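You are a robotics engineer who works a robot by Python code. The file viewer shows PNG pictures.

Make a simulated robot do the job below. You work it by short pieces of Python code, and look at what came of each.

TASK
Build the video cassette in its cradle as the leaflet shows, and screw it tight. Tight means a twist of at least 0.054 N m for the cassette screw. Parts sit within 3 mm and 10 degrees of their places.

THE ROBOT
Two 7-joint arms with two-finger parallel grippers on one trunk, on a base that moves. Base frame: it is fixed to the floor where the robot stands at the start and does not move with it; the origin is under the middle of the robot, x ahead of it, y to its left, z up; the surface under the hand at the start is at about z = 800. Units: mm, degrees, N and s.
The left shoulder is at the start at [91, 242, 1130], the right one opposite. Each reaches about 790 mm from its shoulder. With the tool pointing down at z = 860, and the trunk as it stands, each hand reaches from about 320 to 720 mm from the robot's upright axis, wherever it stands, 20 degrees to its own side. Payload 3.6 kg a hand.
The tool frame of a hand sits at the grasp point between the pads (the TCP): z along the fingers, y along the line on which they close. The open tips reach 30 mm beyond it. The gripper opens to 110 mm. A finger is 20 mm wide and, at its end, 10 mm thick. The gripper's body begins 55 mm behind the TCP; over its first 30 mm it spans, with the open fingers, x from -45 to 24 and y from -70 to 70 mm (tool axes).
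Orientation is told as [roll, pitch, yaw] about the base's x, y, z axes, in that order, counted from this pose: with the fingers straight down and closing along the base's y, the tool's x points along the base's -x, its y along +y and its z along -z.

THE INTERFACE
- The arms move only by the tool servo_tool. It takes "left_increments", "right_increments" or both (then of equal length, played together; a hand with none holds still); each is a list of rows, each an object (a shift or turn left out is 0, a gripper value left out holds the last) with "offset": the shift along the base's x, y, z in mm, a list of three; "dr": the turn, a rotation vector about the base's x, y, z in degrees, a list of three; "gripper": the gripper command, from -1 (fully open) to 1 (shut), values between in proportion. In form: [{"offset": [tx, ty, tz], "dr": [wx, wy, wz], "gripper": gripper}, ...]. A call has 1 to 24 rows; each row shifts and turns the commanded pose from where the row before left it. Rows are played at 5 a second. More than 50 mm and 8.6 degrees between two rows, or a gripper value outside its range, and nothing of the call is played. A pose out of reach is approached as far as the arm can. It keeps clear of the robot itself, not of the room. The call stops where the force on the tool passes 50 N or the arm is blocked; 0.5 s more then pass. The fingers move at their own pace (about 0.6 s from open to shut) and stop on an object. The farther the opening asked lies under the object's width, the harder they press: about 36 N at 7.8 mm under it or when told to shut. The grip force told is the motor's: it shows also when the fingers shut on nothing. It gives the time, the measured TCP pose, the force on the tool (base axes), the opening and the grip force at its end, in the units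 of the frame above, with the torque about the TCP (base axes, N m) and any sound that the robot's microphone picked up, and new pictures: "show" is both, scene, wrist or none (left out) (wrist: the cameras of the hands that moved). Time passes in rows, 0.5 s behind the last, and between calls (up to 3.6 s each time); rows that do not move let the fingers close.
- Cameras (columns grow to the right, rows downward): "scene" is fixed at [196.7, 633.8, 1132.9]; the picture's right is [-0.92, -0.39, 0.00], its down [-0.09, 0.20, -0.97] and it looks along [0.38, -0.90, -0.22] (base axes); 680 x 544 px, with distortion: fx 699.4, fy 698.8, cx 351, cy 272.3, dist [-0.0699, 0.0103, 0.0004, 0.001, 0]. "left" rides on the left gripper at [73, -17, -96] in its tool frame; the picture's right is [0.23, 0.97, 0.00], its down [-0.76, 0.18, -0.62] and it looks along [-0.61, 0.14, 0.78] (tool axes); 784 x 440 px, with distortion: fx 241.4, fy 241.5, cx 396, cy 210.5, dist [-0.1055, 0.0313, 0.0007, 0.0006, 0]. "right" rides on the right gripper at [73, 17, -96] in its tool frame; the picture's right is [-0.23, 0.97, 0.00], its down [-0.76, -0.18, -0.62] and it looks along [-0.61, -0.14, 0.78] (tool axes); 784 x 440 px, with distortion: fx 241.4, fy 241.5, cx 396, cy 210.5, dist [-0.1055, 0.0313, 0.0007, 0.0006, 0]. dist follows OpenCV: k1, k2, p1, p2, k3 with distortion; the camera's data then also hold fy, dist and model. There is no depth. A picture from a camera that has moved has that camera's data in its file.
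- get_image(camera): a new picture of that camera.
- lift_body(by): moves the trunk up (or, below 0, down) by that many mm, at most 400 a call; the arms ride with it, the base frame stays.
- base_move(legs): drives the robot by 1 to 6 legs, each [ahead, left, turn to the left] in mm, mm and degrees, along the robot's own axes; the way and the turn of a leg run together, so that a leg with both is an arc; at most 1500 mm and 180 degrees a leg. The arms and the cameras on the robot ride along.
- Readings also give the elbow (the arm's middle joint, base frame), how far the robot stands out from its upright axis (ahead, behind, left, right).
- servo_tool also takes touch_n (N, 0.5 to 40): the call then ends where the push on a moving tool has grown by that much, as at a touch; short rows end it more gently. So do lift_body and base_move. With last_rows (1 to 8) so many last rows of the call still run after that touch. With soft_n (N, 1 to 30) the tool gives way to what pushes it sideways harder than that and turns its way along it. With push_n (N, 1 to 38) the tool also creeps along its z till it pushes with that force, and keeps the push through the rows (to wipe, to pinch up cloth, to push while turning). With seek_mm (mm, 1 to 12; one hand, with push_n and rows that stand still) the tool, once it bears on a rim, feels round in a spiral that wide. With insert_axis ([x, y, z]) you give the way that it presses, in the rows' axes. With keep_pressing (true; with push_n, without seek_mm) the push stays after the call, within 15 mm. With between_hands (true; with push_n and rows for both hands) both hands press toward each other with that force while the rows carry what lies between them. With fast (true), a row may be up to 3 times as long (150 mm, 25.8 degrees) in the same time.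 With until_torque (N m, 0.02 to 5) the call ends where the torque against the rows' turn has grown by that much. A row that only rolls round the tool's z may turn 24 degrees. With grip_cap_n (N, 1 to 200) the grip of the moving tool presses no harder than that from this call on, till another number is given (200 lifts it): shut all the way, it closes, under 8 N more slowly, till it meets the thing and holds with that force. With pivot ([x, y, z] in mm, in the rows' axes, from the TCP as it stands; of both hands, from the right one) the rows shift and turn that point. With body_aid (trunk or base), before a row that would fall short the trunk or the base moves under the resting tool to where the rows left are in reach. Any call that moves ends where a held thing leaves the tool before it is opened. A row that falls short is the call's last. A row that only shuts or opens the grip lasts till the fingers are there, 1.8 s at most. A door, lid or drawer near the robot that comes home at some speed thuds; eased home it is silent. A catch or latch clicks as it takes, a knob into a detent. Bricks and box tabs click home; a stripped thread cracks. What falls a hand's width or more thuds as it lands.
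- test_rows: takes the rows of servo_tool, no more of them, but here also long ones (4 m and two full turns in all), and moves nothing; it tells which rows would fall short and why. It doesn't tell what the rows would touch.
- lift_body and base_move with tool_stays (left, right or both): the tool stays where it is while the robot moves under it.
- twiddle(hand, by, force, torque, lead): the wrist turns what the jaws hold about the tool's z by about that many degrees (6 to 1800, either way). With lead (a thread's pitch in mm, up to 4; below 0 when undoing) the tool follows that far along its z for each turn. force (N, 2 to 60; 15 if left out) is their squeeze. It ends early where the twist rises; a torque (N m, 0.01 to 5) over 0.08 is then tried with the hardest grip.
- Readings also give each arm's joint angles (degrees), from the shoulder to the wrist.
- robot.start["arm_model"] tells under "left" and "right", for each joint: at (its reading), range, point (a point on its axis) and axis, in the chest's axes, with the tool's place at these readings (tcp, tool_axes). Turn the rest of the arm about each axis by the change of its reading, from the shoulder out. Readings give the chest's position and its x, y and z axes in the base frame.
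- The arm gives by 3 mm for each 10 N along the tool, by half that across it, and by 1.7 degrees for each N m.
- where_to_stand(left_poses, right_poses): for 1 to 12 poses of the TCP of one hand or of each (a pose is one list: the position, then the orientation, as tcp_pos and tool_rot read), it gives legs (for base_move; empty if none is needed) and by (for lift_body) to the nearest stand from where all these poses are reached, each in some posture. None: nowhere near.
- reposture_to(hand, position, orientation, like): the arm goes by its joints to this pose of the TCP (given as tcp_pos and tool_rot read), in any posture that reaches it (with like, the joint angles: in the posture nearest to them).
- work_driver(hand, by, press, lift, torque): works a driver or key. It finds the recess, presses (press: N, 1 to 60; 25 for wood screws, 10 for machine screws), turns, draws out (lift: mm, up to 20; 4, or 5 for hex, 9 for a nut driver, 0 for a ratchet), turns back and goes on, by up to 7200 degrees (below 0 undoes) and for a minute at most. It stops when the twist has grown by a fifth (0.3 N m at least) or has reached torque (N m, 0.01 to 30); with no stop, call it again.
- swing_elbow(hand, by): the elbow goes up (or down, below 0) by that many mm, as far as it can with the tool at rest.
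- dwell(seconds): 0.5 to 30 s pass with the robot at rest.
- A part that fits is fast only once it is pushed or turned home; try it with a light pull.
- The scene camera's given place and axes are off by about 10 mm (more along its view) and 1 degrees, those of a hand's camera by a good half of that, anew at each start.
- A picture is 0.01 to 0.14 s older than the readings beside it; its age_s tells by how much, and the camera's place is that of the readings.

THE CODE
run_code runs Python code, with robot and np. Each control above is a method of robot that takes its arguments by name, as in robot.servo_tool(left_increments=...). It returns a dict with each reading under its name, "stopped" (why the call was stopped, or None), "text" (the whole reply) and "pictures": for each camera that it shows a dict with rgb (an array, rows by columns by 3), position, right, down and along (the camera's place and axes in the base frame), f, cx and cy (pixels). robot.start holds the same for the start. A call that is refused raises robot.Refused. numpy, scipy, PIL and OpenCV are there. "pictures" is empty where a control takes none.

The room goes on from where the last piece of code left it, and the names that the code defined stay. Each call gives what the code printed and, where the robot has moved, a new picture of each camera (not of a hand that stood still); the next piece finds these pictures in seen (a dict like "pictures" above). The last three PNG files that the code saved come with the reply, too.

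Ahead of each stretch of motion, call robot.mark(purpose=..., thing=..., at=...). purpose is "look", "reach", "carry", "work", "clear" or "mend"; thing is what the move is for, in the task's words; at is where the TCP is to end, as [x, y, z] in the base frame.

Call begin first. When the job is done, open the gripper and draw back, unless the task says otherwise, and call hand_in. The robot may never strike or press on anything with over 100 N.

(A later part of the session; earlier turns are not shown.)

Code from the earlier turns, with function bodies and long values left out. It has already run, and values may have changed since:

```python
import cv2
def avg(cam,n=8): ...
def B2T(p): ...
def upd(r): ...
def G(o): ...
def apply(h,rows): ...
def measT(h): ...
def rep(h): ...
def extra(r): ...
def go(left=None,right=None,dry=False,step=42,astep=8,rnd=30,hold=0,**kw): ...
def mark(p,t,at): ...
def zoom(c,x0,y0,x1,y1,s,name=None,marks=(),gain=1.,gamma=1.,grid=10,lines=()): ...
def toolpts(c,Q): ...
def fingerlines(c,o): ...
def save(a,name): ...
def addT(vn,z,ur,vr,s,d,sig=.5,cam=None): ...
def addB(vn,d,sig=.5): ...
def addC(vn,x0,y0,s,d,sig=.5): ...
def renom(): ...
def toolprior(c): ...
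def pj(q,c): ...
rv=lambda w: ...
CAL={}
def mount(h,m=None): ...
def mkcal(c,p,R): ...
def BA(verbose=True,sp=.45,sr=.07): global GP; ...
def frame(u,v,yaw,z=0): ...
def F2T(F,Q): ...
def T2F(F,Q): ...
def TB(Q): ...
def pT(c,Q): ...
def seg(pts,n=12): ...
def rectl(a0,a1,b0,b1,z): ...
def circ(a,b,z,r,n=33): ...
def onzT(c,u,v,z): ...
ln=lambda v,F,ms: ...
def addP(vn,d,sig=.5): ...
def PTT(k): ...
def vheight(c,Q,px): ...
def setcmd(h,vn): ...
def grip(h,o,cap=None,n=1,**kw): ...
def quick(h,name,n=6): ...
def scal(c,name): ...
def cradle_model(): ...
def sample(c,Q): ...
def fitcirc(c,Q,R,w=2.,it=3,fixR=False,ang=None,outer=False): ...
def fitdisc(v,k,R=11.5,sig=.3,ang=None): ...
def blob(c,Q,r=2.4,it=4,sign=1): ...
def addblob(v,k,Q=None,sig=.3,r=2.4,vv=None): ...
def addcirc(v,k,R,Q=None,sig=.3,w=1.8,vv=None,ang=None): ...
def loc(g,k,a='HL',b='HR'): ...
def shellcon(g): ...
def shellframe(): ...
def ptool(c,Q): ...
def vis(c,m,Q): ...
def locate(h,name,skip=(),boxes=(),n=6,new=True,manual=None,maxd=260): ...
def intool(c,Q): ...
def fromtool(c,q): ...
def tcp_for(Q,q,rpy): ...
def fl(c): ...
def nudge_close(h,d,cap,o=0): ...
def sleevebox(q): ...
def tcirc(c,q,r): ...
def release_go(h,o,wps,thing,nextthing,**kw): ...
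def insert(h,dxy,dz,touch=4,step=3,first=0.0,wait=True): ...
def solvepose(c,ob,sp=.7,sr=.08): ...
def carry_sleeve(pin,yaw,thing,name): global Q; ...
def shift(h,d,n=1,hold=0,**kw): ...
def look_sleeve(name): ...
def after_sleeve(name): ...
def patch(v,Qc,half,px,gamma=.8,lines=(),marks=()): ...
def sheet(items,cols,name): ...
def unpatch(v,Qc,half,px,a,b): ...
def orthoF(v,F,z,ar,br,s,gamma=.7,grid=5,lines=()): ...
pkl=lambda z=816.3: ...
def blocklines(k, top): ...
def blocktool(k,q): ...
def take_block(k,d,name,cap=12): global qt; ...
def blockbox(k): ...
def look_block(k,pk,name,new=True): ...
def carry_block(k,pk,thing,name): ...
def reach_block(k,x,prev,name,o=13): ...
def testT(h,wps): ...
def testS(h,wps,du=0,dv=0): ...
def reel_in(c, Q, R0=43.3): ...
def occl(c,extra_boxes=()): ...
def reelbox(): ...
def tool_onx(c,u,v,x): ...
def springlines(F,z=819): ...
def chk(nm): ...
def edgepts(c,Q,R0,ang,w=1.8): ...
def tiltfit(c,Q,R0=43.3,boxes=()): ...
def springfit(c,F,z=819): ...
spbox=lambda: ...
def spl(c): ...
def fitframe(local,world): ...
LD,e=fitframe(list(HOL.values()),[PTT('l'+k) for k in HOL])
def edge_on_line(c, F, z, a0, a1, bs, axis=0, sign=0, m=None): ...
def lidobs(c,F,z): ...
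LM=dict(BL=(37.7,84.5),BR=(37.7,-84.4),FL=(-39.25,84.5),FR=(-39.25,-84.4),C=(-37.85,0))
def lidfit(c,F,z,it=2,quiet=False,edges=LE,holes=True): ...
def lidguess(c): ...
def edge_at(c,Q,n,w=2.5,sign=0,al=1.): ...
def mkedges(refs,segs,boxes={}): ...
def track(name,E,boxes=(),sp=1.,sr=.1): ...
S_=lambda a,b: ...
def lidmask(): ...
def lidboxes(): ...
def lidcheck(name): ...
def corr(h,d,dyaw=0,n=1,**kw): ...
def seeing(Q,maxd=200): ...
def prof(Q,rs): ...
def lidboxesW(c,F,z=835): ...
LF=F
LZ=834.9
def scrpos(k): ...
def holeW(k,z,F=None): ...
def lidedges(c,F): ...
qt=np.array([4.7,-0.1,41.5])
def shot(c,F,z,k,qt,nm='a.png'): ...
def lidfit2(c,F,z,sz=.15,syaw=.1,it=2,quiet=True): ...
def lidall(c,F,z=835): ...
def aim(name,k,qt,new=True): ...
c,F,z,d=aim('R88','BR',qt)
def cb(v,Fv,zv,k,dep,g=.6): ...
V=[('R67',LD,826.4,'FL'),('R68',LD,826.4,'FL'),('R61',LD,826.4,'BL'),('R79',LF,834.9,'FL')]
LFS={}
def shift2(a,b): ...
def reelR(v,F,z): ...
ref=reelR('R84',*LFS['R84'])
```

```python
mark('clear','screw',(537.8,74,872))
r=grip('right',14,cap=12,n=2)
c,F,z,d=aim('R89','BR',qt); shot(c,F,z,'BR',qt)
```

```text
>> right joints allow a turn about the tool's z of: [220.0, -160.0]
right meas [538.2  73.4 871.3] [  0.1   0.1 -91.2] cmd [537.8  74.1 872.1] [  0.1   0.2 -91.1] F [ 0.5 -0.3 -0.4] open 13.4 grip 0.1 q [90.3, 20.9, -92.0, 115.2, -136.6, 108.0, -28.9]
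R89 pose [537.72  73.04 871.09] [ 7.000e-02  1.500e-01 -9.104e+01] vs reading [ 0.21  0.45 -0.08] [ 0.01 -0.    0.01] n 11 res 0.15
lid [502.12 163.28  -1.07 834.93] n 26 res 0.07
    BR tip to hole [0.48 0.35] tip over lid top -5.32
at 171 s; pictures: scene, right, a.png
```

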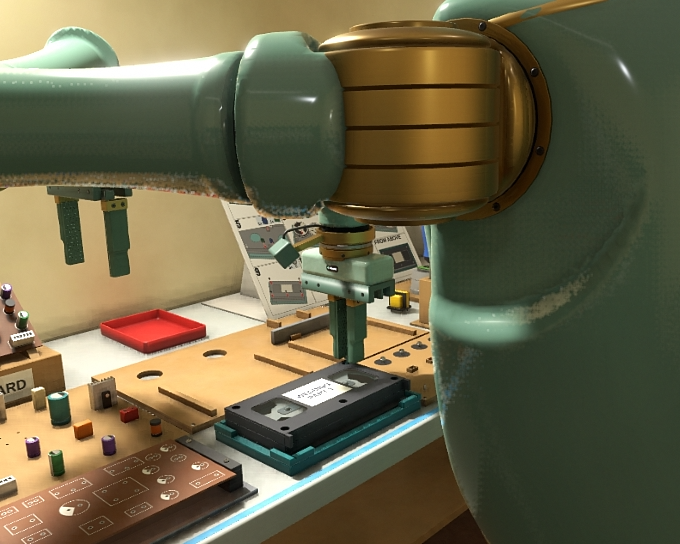

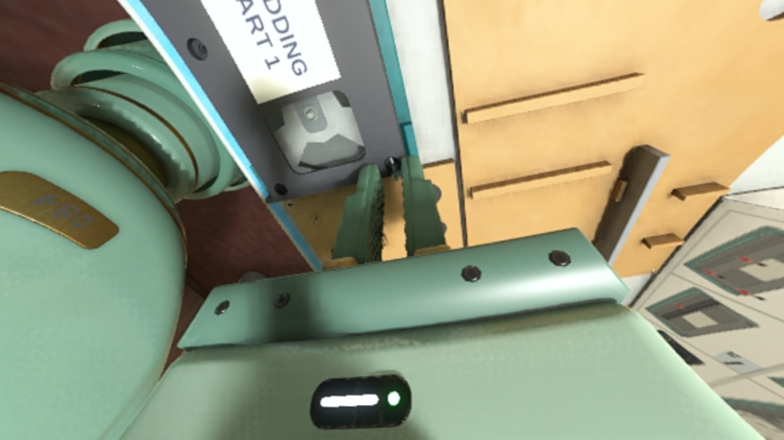

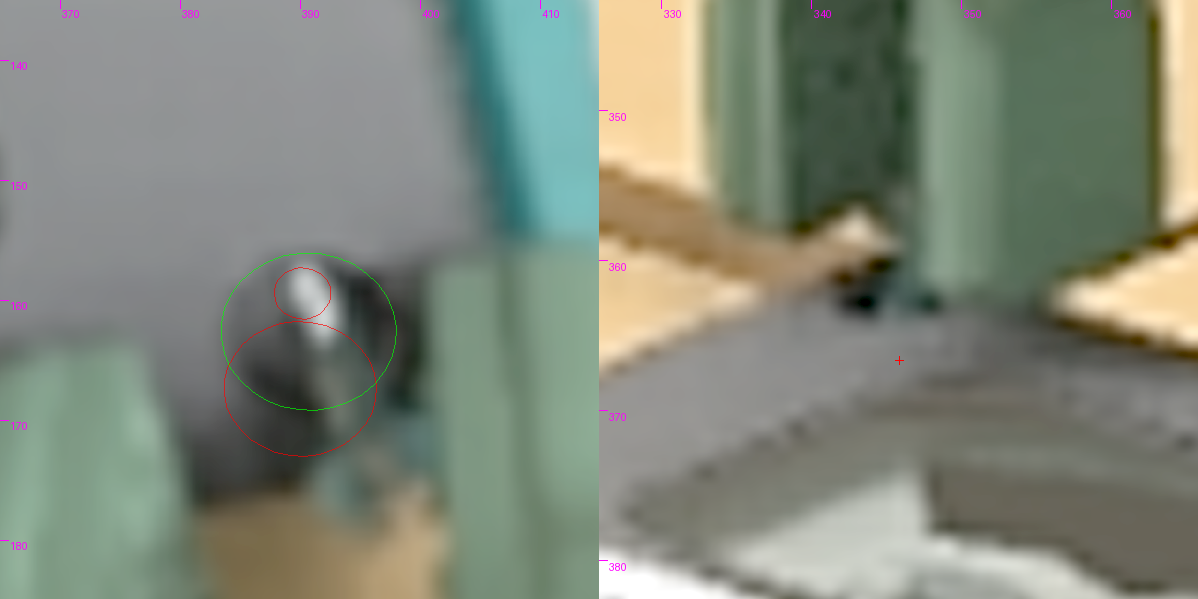

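```python
c=CAL['R89']; q=quick('right','R90',n=24); CAL['R90']=dict(c,rgb=q['rgb']); c=CAL['R90']
s=scal(avg('scene',24),'S20')
a=zoom(c,378,148,410,186,24,None,gamma=.55,grid=2); b=zoom(s,334,346,358,370,38,None,gamma=.55,grid=2)
save(np.hstack([a[:900],b[:900]]),'a.png')
H=holeW('BR',z,F); print(intool(c,H).round(2))
for zz in(28,30,32,34):
    t_,Rm=mount('right'); r_=intool(c,onzT(c,396,173.5,B2T(c['P'])[2]-zz)); print(zz,r_.round(2))
```

```text
[ 5.07  0.38 36.18]
28 [ 1.57  2.78 28.01]
30 [ 0.43  2.52 30.  ]
32 [-0.71  2.25 32.  ]
34 [-1.85  1.99 34.  ]
at 171 s; pictures: a.png
```

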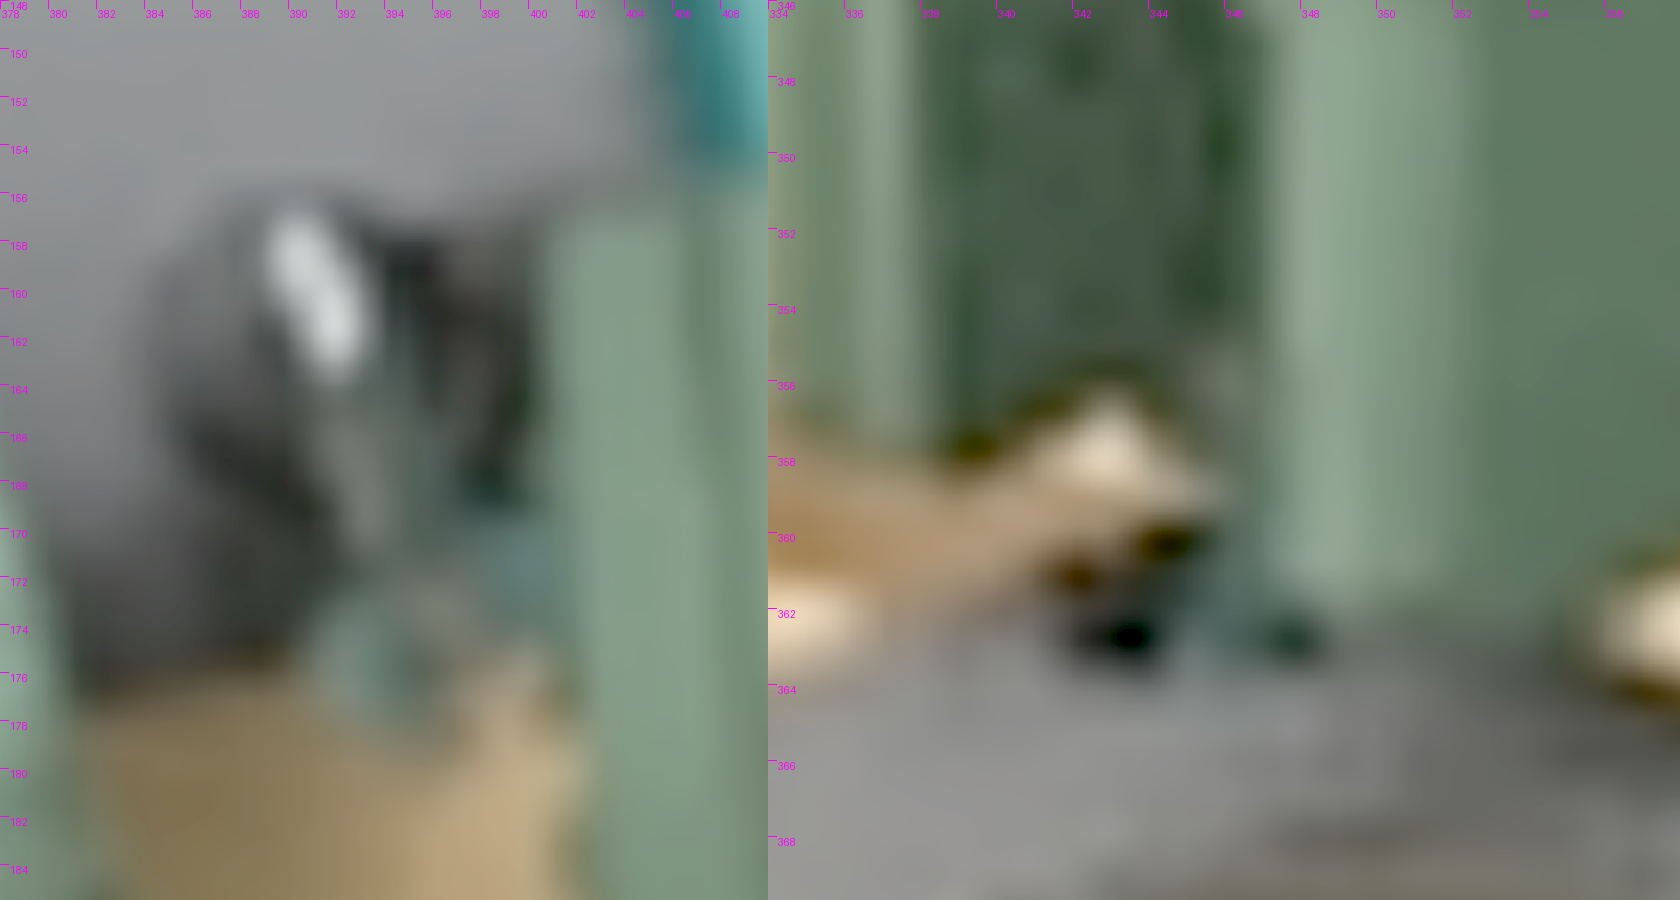

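```python
mark('mend','screw',(538.2,73,870.5))
rows=[{'offset':[float(x) for x in TB([.4,0,-.6])]},{'gripper':G(4.8)},{}]
r=upd(robot.servo_tool(right_increments=rows,grip_cap_n=7)); apply('right',rows); rep('right')
c,F,z,d=aim('R91','BR',qt)
s=scal(avg('scene',16),'S21')
a=zoom(c,376,148,408,186,24,None,gamma=.55,grid=2); b=zoom(s,334,346,358,370,38,None,gamma=.55,grid=2)
save(np.hstack([a[:900],b[:900]]),'a.png')
print(intool(c,holeW('BR',z,F)).round(2))
```

```text
right meas [539.6  74.1 869.6] [  0.    0.2 -91. ] cmd [538.1  73.  870.5] [  0.1   0.2 -91. ] F [-0.7 -0.  -0.1] open 6.4 grip 31.8 q [90.3, 20.7, -92.1, 114.7, -136.4, 107.8, -29.2]
R91 pose [539.51  73.8  870.11] [ 3.000e-02  1.700e-01 -9.098e+01] vs reading [-0.2  -0.19  0.02] [-0.    0.   -0.01] n 11 res 0.14
lid [502.07 163.63  -1.12 834.57] n 25 res 0.06
    BR tip to hole [-1.41 -0.12] tip over lid top -5.95
[ 4.57 -1.5  35.55]
at 172 s; pictures: scene, right, a.png
```

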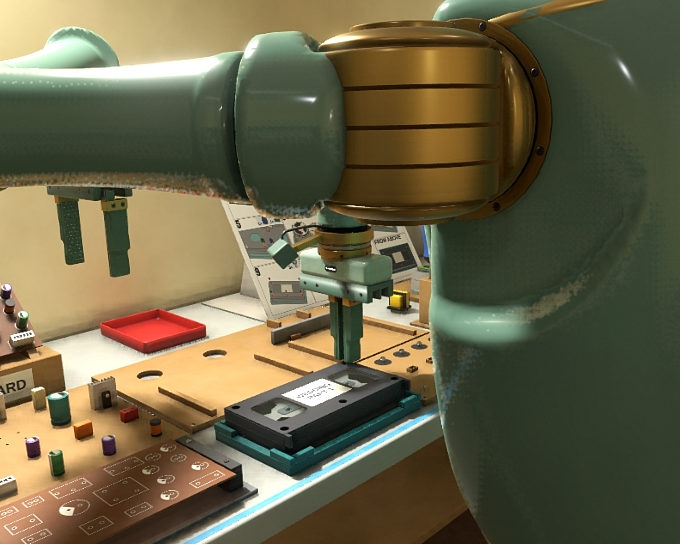

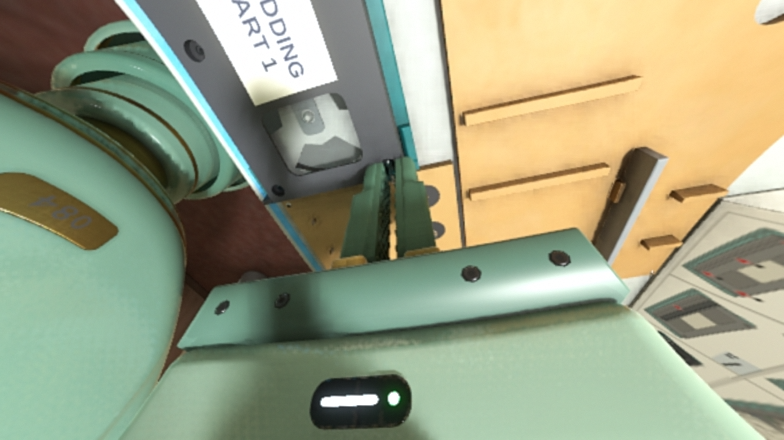

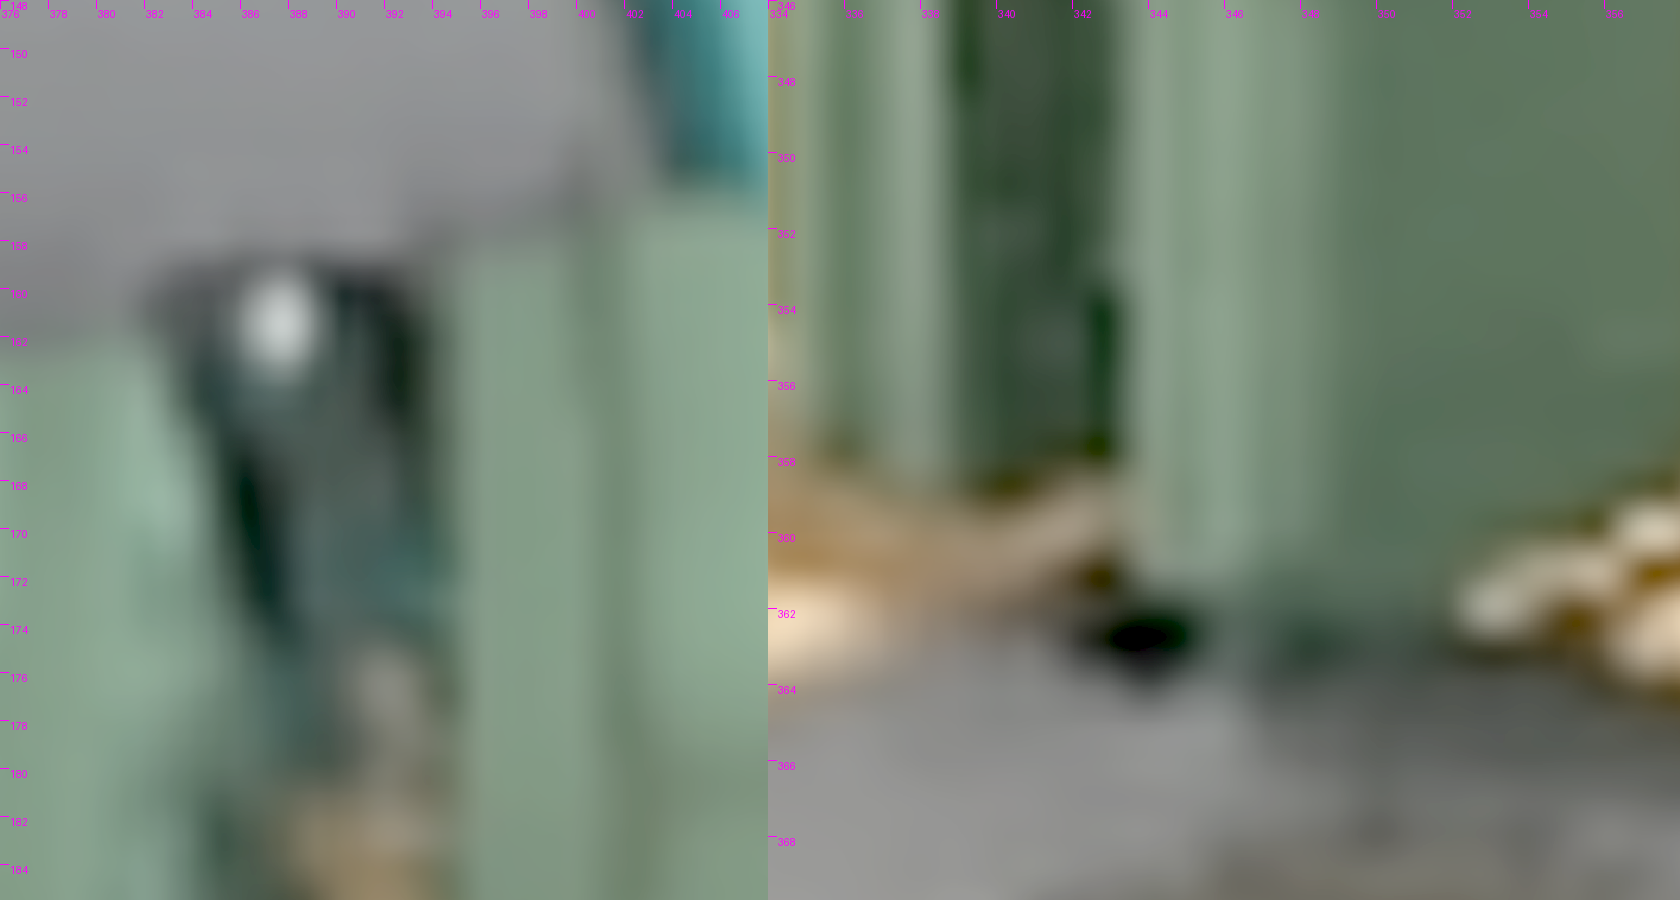

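```python
mark('mend','screw',(539,73.8,884))
corr('right',(-0.8,0,13),n=2)
c,F,z,d=aim('R92','BR',qt)
s=scal(avg('scene',16),'S22')
a=zoom(c,376,148,408,186,24,None,gamma=.55,grid=2); u,v=pT(s,fromtool(c,[0,0,36]))[0]; b=zoom(s,u-12,v-12,u+12,v+12,38,None,gamma=.7,grid=2,marks=pT(s,fromtool(c,[[0,0,31.7],[0,0,41],[5,0,41]])))
save(np.hstack([a[:900],b[:900]]),'a.png')
print(ptool(c,[[0,-.2,29],[0,-.2,31],[0,-.2,41],[4.6,-.2,40]]).round(1))
save(np.hstack([orthoF(v,frame(0,0,0),zz,(580,640),(60,110),10,gamma=.9,grid=5) for v,zz in (('R84',805.9),('R84',813),('R80',813))]),'b.png')
```

```text
right meas [538.2  74.5 884. ] [  0.    0.1 -91.1] cmd [538.7  73.8 883.1] [  0.    0.2 -91. ] F [ 0.4  0.6 -1.3] open 6.4 grip 31.4 q [91.7, 20.9, -91.2, 115.5, -135.2, 108.9, -29.2]
R92 pose [538.01  73.14 883.32] [ 5.000e-02  1.300e-01 -9.102e+01] vs reading [-0.26 -0.14  0.  ] [-0.    0.01 -0.01] n 11 res 0.14
lid [501.57 163.9   -1.17 834.99] n 26 res 0.07
    BR tip to hole [-0.49  0.81] tip over lid top 6.85
[[391.8 175.9]
 [391.8 174.2]
 [391.9 166.3]
 [390.1 160.7]]
at 173 s; pictures: scene, right, a.png, b.png
```

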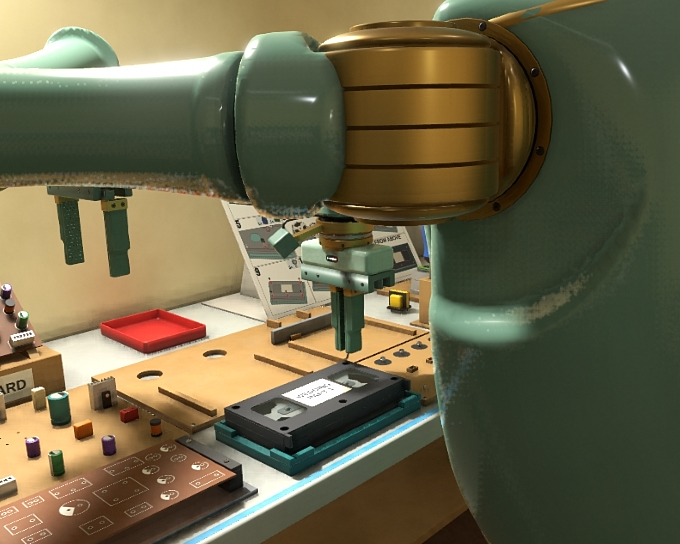

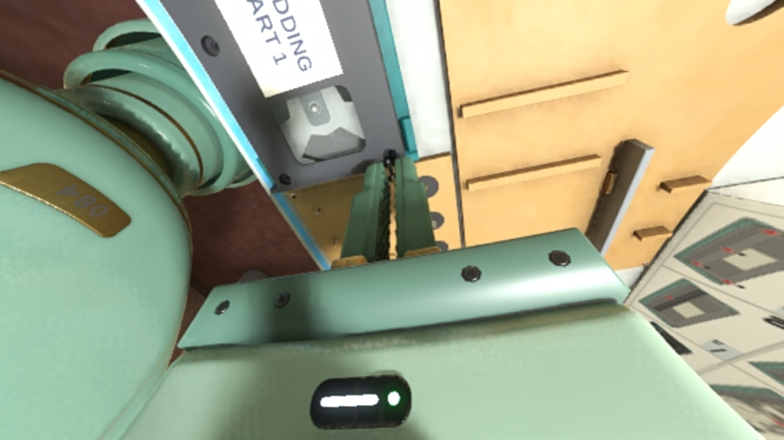

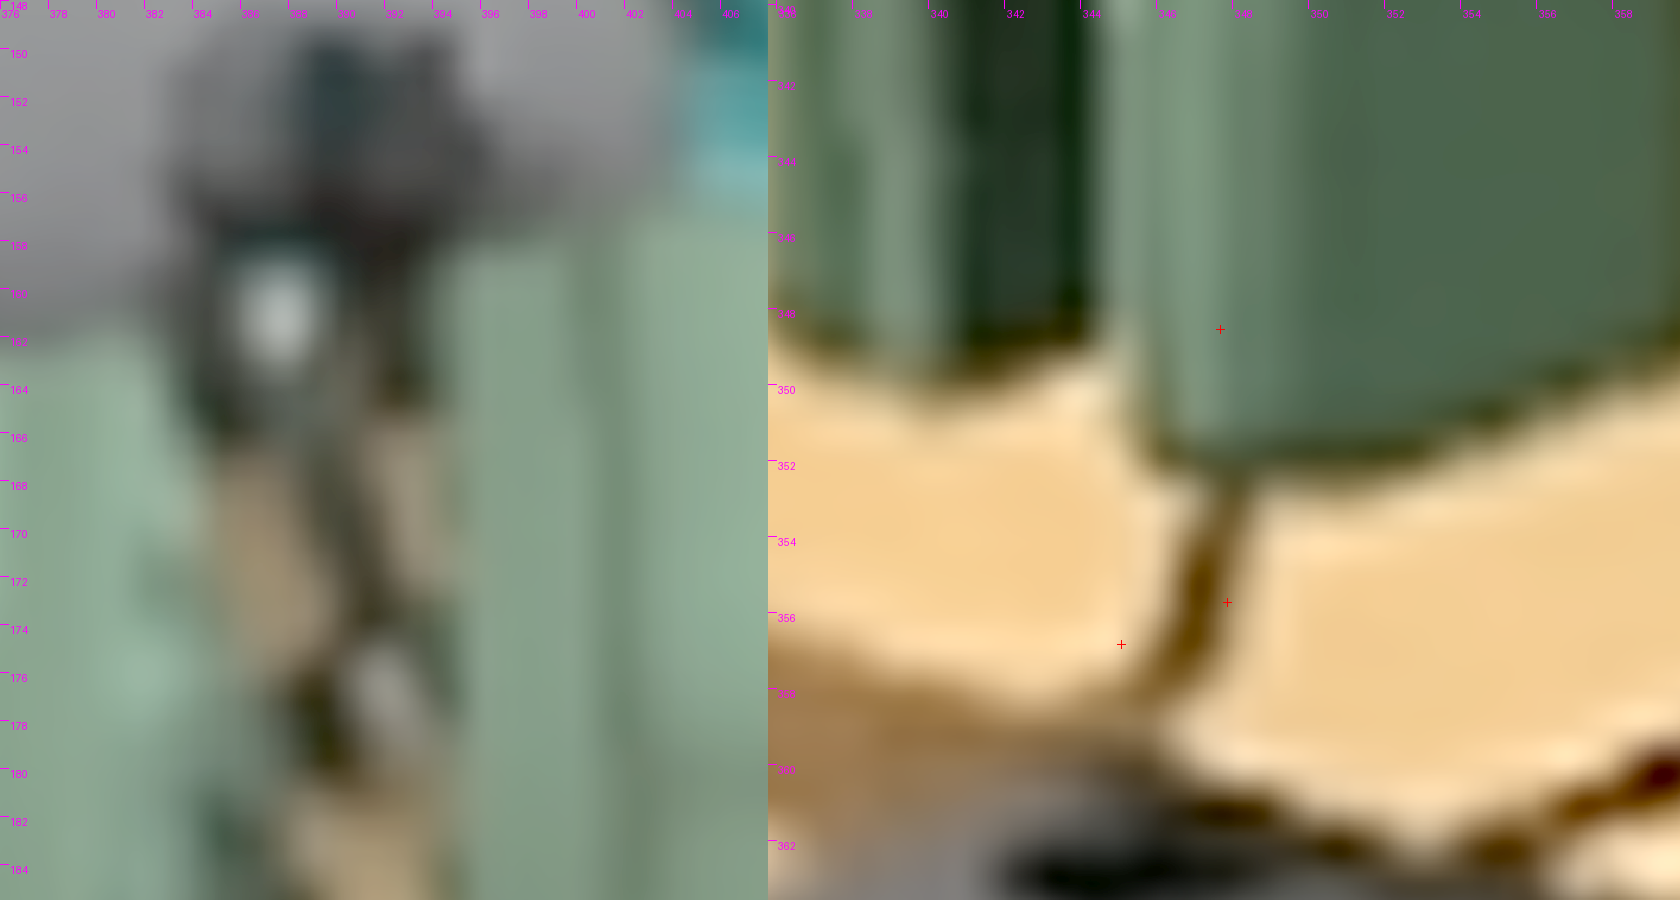

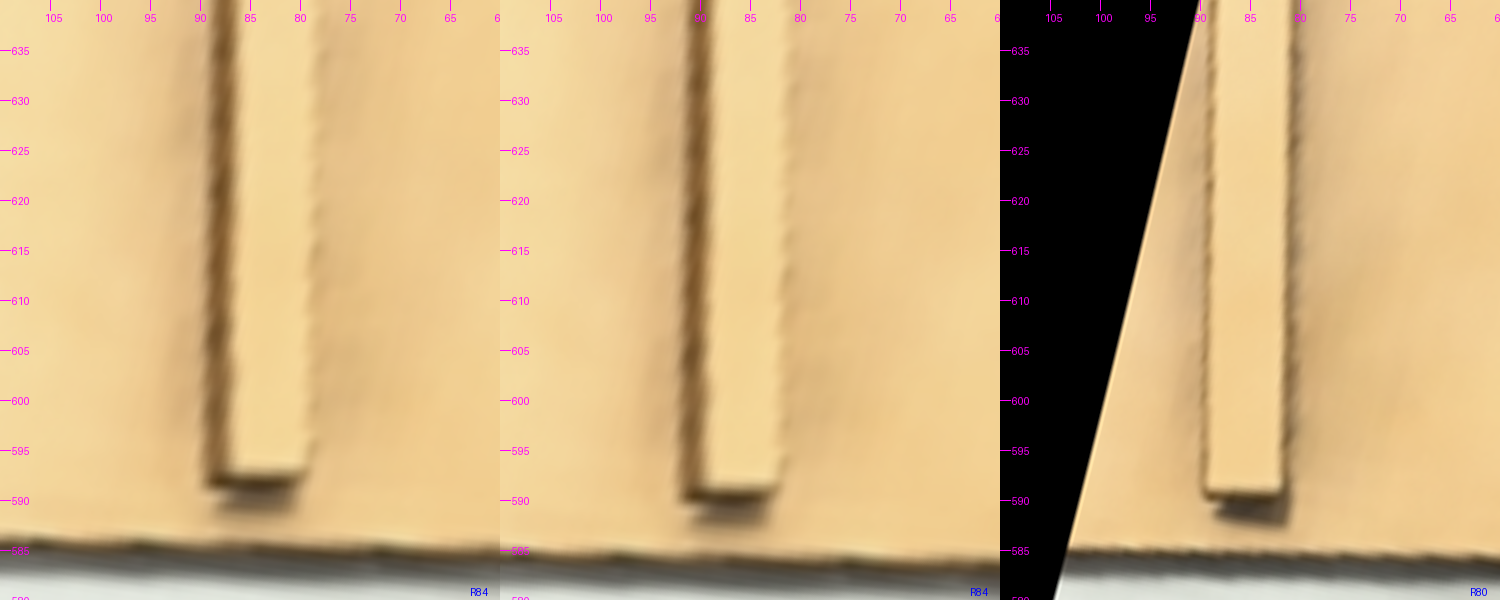

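```python
mark('mend','screw',(608,80,851))
go(right=[((608,70.5,884),(0,0,-91),None),((608,70.5,851.3),(0,0,-91),None)],step=22,rnd=18)
c=quick('right','R93',n=16); print(B2T(c['P']).round(2))
E=edge_on_line(c,frame(0,0,0),813,79,84,[625,635,645,655,665],1); print(E.round(2))
E=edge_on_line(c,frame(0,0,0),813,87,92,[625,635,645,655,665],1); print(E.round(2))
s=scal(avg('scene',16),'S23')
def shot2(c,s,nm='a.png',marks=((0,0,31.7),(0,0,41))):
    a=zoom(c,376,148,408,186,24,None,gamma=.7,grid=2); u,v=pT(s,fromtool(c,[0,0,36]))[0]; b=zoom(s,u-12,v-12,u+12,v+12,38,None,gamma=.8,grid=2,marks=pT(s,fromtool(c,marks)))
    save(np.hstack([a[:900],b[:900]]),nm)
shot2(c,s)
```

```text
>> right joints allow a turn about the tool's z of: [230.0, -140.0]
right meas [608.3  69.8 851.7] [  0.    0.1 -91. ] cmd [608.   70.5 851.3] [  0.   0. -91.] F [ 0.3 -0.2  0.4] open 6.4 grip 32.0 q [90.5, 19.3, -93.2, 99.3, -133.2, 102.5, -40.1]
[608.54  70.34 851.81]
[[625.    81.2   32.41]
 [635.    81.06  29.37]
 [645.    80.88  22.77]
 [655.    80.68  18.59]
 [665.    80.39  21.76]]
[[625.    88.75  67.11]
 [635.    88.49  63.46]
 [645.    88.47  76.9 ]
 [655.    90.99  75.85]
 [665.    88.08  70.16]]
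at 174 s; pictures: scene, right, a.png
```

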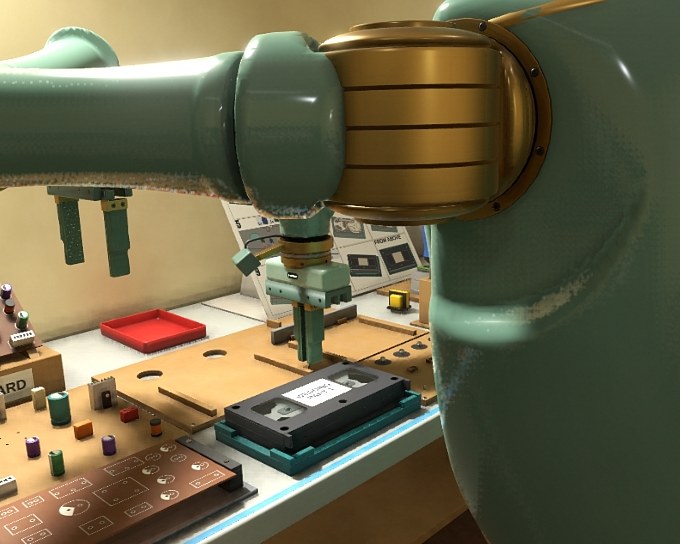

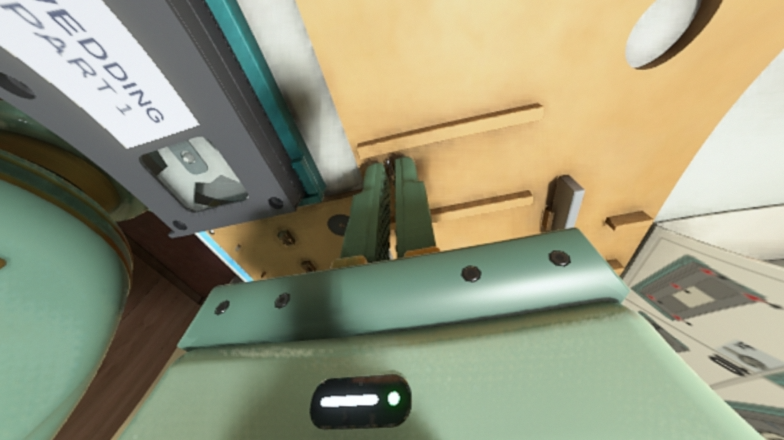

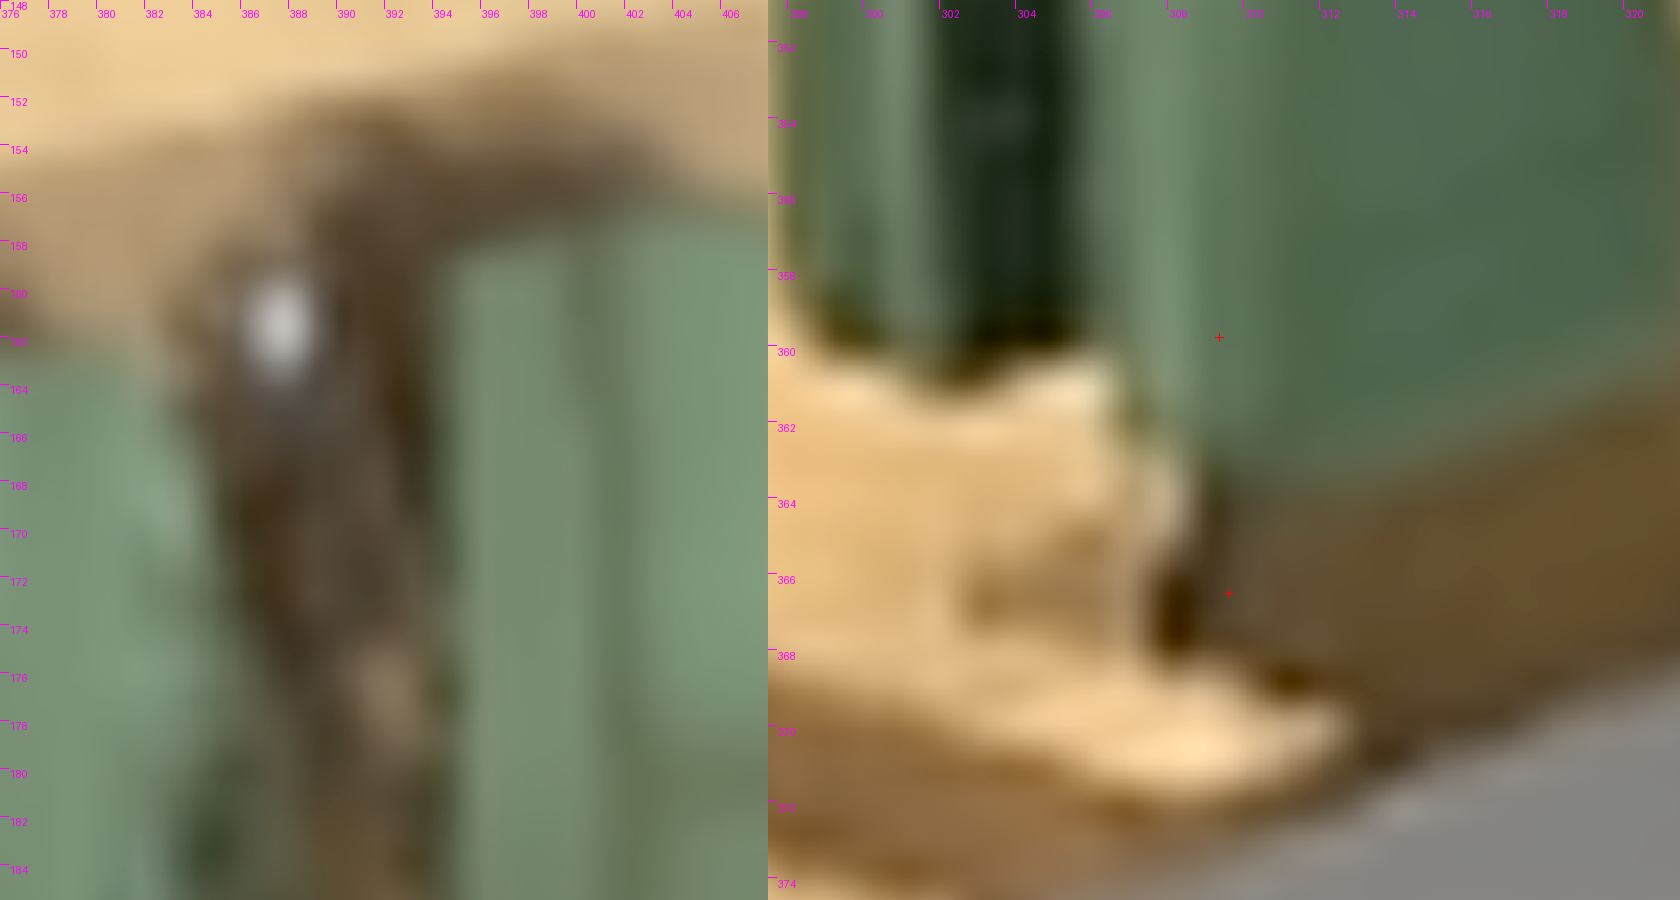

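```python
setcmd('right','R93')
rows=[{'offset':[float(x) for x in TB([0,2.5,-2.2])]}]+[{'offset':[float(x) for x in TB([0,1.4,0])]}]*5
r=upd(robot.servo_tool(right_increments=rows,touch_n=14)); apply('right',rows); extra(r); rep('right')
c=quick('right','R94',n=16); print(B2T(c['P']).round(2))
E=edge_on_line(c,frame(0,0,0),813,79,84,[625,635,645,655,665],1); print(E[:,1].round(2))
s=scal(avg('scene',16),'S24'); shot2(c,s)
```

```text
>> right joints allow a turn about the tool's z of: [230.0, -140.0]
right meas [607.1  80.5 848.9] [  0.1  -0.3 -91.4] cmd [608.5  79.8 849.6] [  0.    0.1 -91. ] F [-0.6 -3.5  3.6] open 6.4 grip 31.8 q [90.4, 17.4, -93.5, 97.7, -133.4, 102.7, -39.6]
[607.23  80.1  848.57]
[82.08 82.39 82.11 81.63 81.67]
at 176 s; pictures: scene, right, a.png
```

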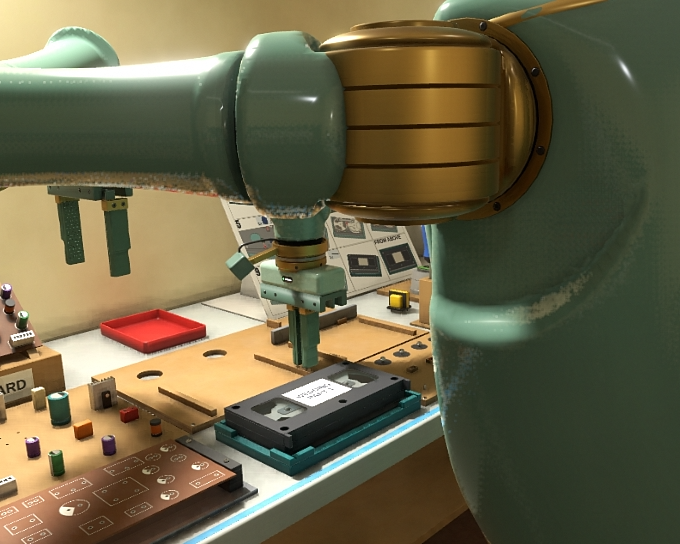

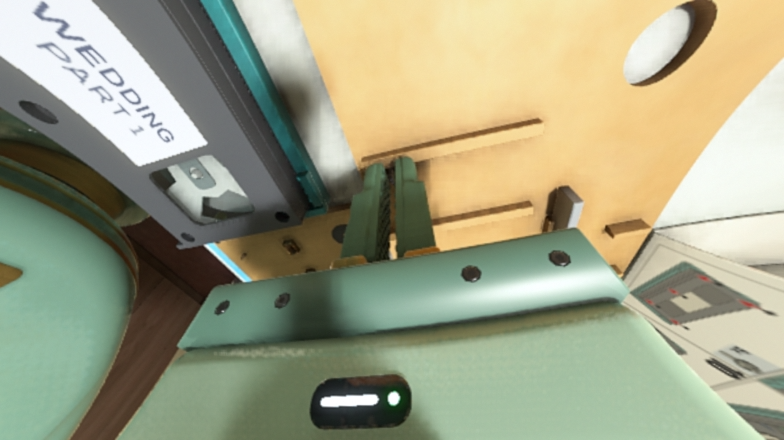

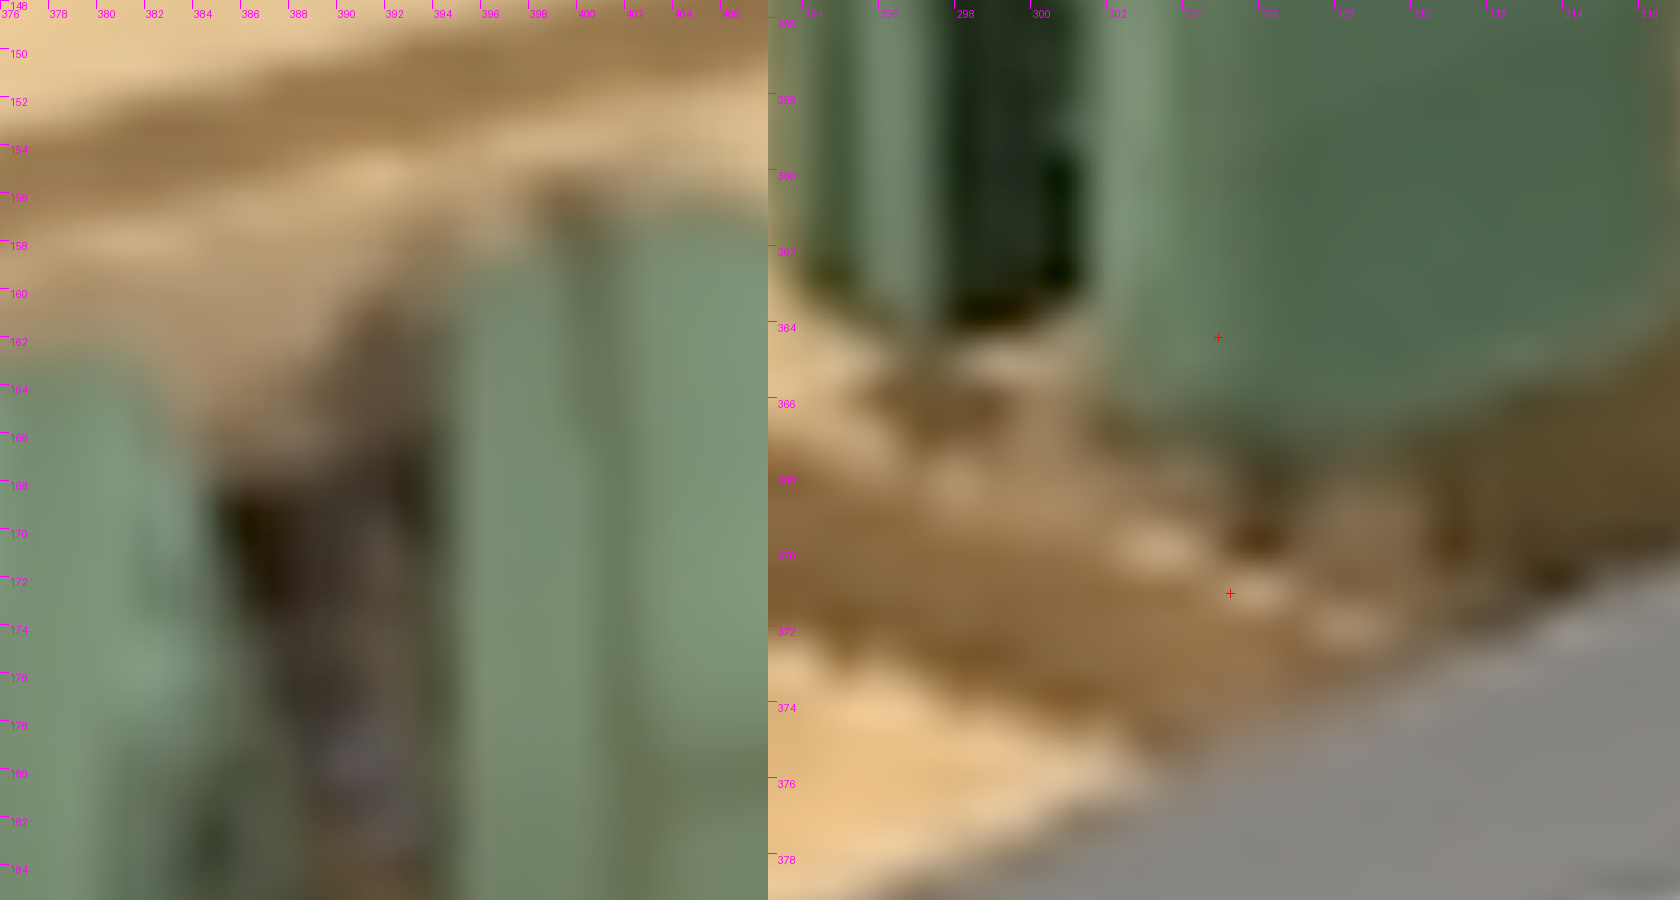

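```python
for v in('R93','R94'):
    c=CAL[v]; print(v,B2T(c['P']).round(2))
    for nm,zz,a0,a1,sg in(('top-left',813,86.5,90.8,-1),('base-left',805.9,87,92,1),('top-right',813,79,84,1)):
        E=edge_on_line(c,frame(0,0,0),zz,a0,a1,[630,640,650,660,670],1,sign=sg); print(nm,E[:,1].round(2))
c=CAL['R94']; I=c['rgb'].astype(float).mean(2); print(np.arange(385,397)); print(np.c_[np.arange(162,188),I[162:188,385:397].round()].astype(int))
print(ptool(c,[[x,-.2,41] for x in(-1,0,1,2,3,4)]).round(1))
save(np.hstack([zoom(CAL[v],376,150,406,190,20,None,gain=1.6,gamma=.8,grid=2) for v in('R84','R94')]),'a.png')
```

```text
R93 [608.54  70.34 851.81]
top-left [88.68 88.69 88.24 88.08 88.  ]
base-left [88.81 88.59 88.37 88.19 87.98]
top-right [81.14 81.07 80.93 80.69 80.44]
R94 [607.23  80.1  848.57]
top-left [89.93 89.64 89.54 89.09 89.02]
base-left [89.88 89.64 89.47 89.17 89.03]
top-right [82.24 82.05 81.78 81.64 81.47]
[385 386 387 388 389 390 391 392 393 394 395 396]
[[162 109 111 111 110 105  79  56  50  54  58  69  85]
 [163 105 103  99  93  83  64  51  48  50  56  69  87]
 [164  99  94  88  79  66  54  48  46  48  55  70  88]
 [165  90  85  80  75  63  52  47  44  44  51  68  89]
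 [166  75  71  74  75  68  55  45  39  35  41  63  89]
 [167  69  60  60  60  56  44  35  29  24  36  61  90]
 [168  56  42  40  40  38  32  28  24  18  33  62  90]
 [169  37  17  17  21  26  27  29  28  19  32  61  90]
 [170  37  11  10  16  24  27  34  37  25  32  60  90]
 [171  44  17  10  15  23  27  36  44  35  38  62  90]
 [172  51  24  10  15  22  26  36  45  40  44  64  90]
 [173  56  30  15  16  24  29  35  41  39  45  66  91]
 [174  61  40  28  25  29  34  41  45  42  45  64  91]
 [175  68  51  37  28  30  34  42  48  46  45  62  90]
 [176  72  57  40  27  27  29  38  48  46  42  59  90]
 [177  66  56  40  27  26  28  37  47  47  42  58  89]
 [178  64  56  45  33  29  34  43  51  49  45  60  88]
 [179  60  52  47  41  33  42  51  53  51  49  62  86]
 [180  49  43  44  43  37  47  52  51  51  51  64  85]
 [181  43  44  46  44  35  38  42  47  50  49  61  83]
 [182  37  44  48  46  38  37  43  50  51  48  58  81]
 [183  30  42  48  47  42  43  48  52  48  44  57  80]
 [184  33  42  48  47  43  43  45  44  38  41  58  80]
 [185  39  45  46  43  39  40  44  46  41  42  57  79]
 [186  43  44  42  39  37  39  44  48  47  45  56  78]
 [187  41  38  38  38  37  39  44  47  47  47  58  77]]
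[[392.3 167.6]
 [391.9 166.3]
 [391.5 164.9]
 [391.1 163.6]
 [390.7 162.2]
 [390.3 160.8]]
at 176 s; pictures: a.png
```

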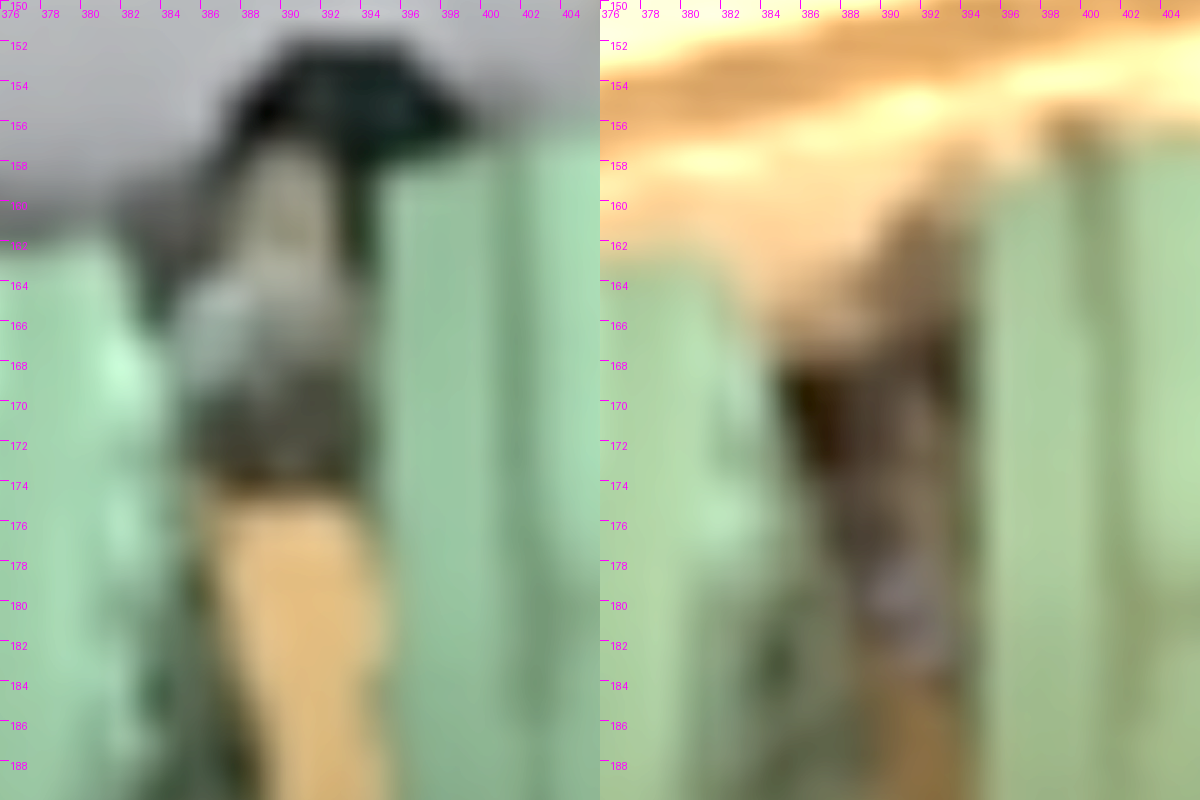

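```python
corr('right',(0.3,2.0,1.0),n=2,touch_n=12)
c=quick('right','R95',n=24); print(B2T(c['P']).round(2))
def railx(c):
    E=edge_on_line(c,frame(0,0,0),805.9,87,92.5,[630,640,650,660,670],1,sign=1); v0=np.median(E[:,1]+0.02*(E[:,0]-607))-7.6
    print('face in tool',intool(c,[B2T(c['P'])[0],v0,810]).round(2))
railx(CAL['R94']); railx(c)
save(np.hstack([zoom(CAL[v],376,150,406,190,20,None,gain=1.6,gamma=.8,grid=2) for v in('R94','R95')]),'a.png')
```

```text
right meas [607.7  81.  849.3] [  0.1  -0.3 -91.3] cmd [608.8  81.8 850.6] [  0.    0.1 -91. ] F [ 0.5 -2.2 -0.6] open 6.4 grip 31.1 q [90.5, 17.1, -93.5, 97.6, -133.3, 102.7, -39.5]
[608.2   81.58 849.99]
face in tool [ 2.76 -0.09 38.56]
face in tool [ 2.000e-02 -8.000e-02  3.999e+01]
at 177 s; pictures: scene, a.png
```

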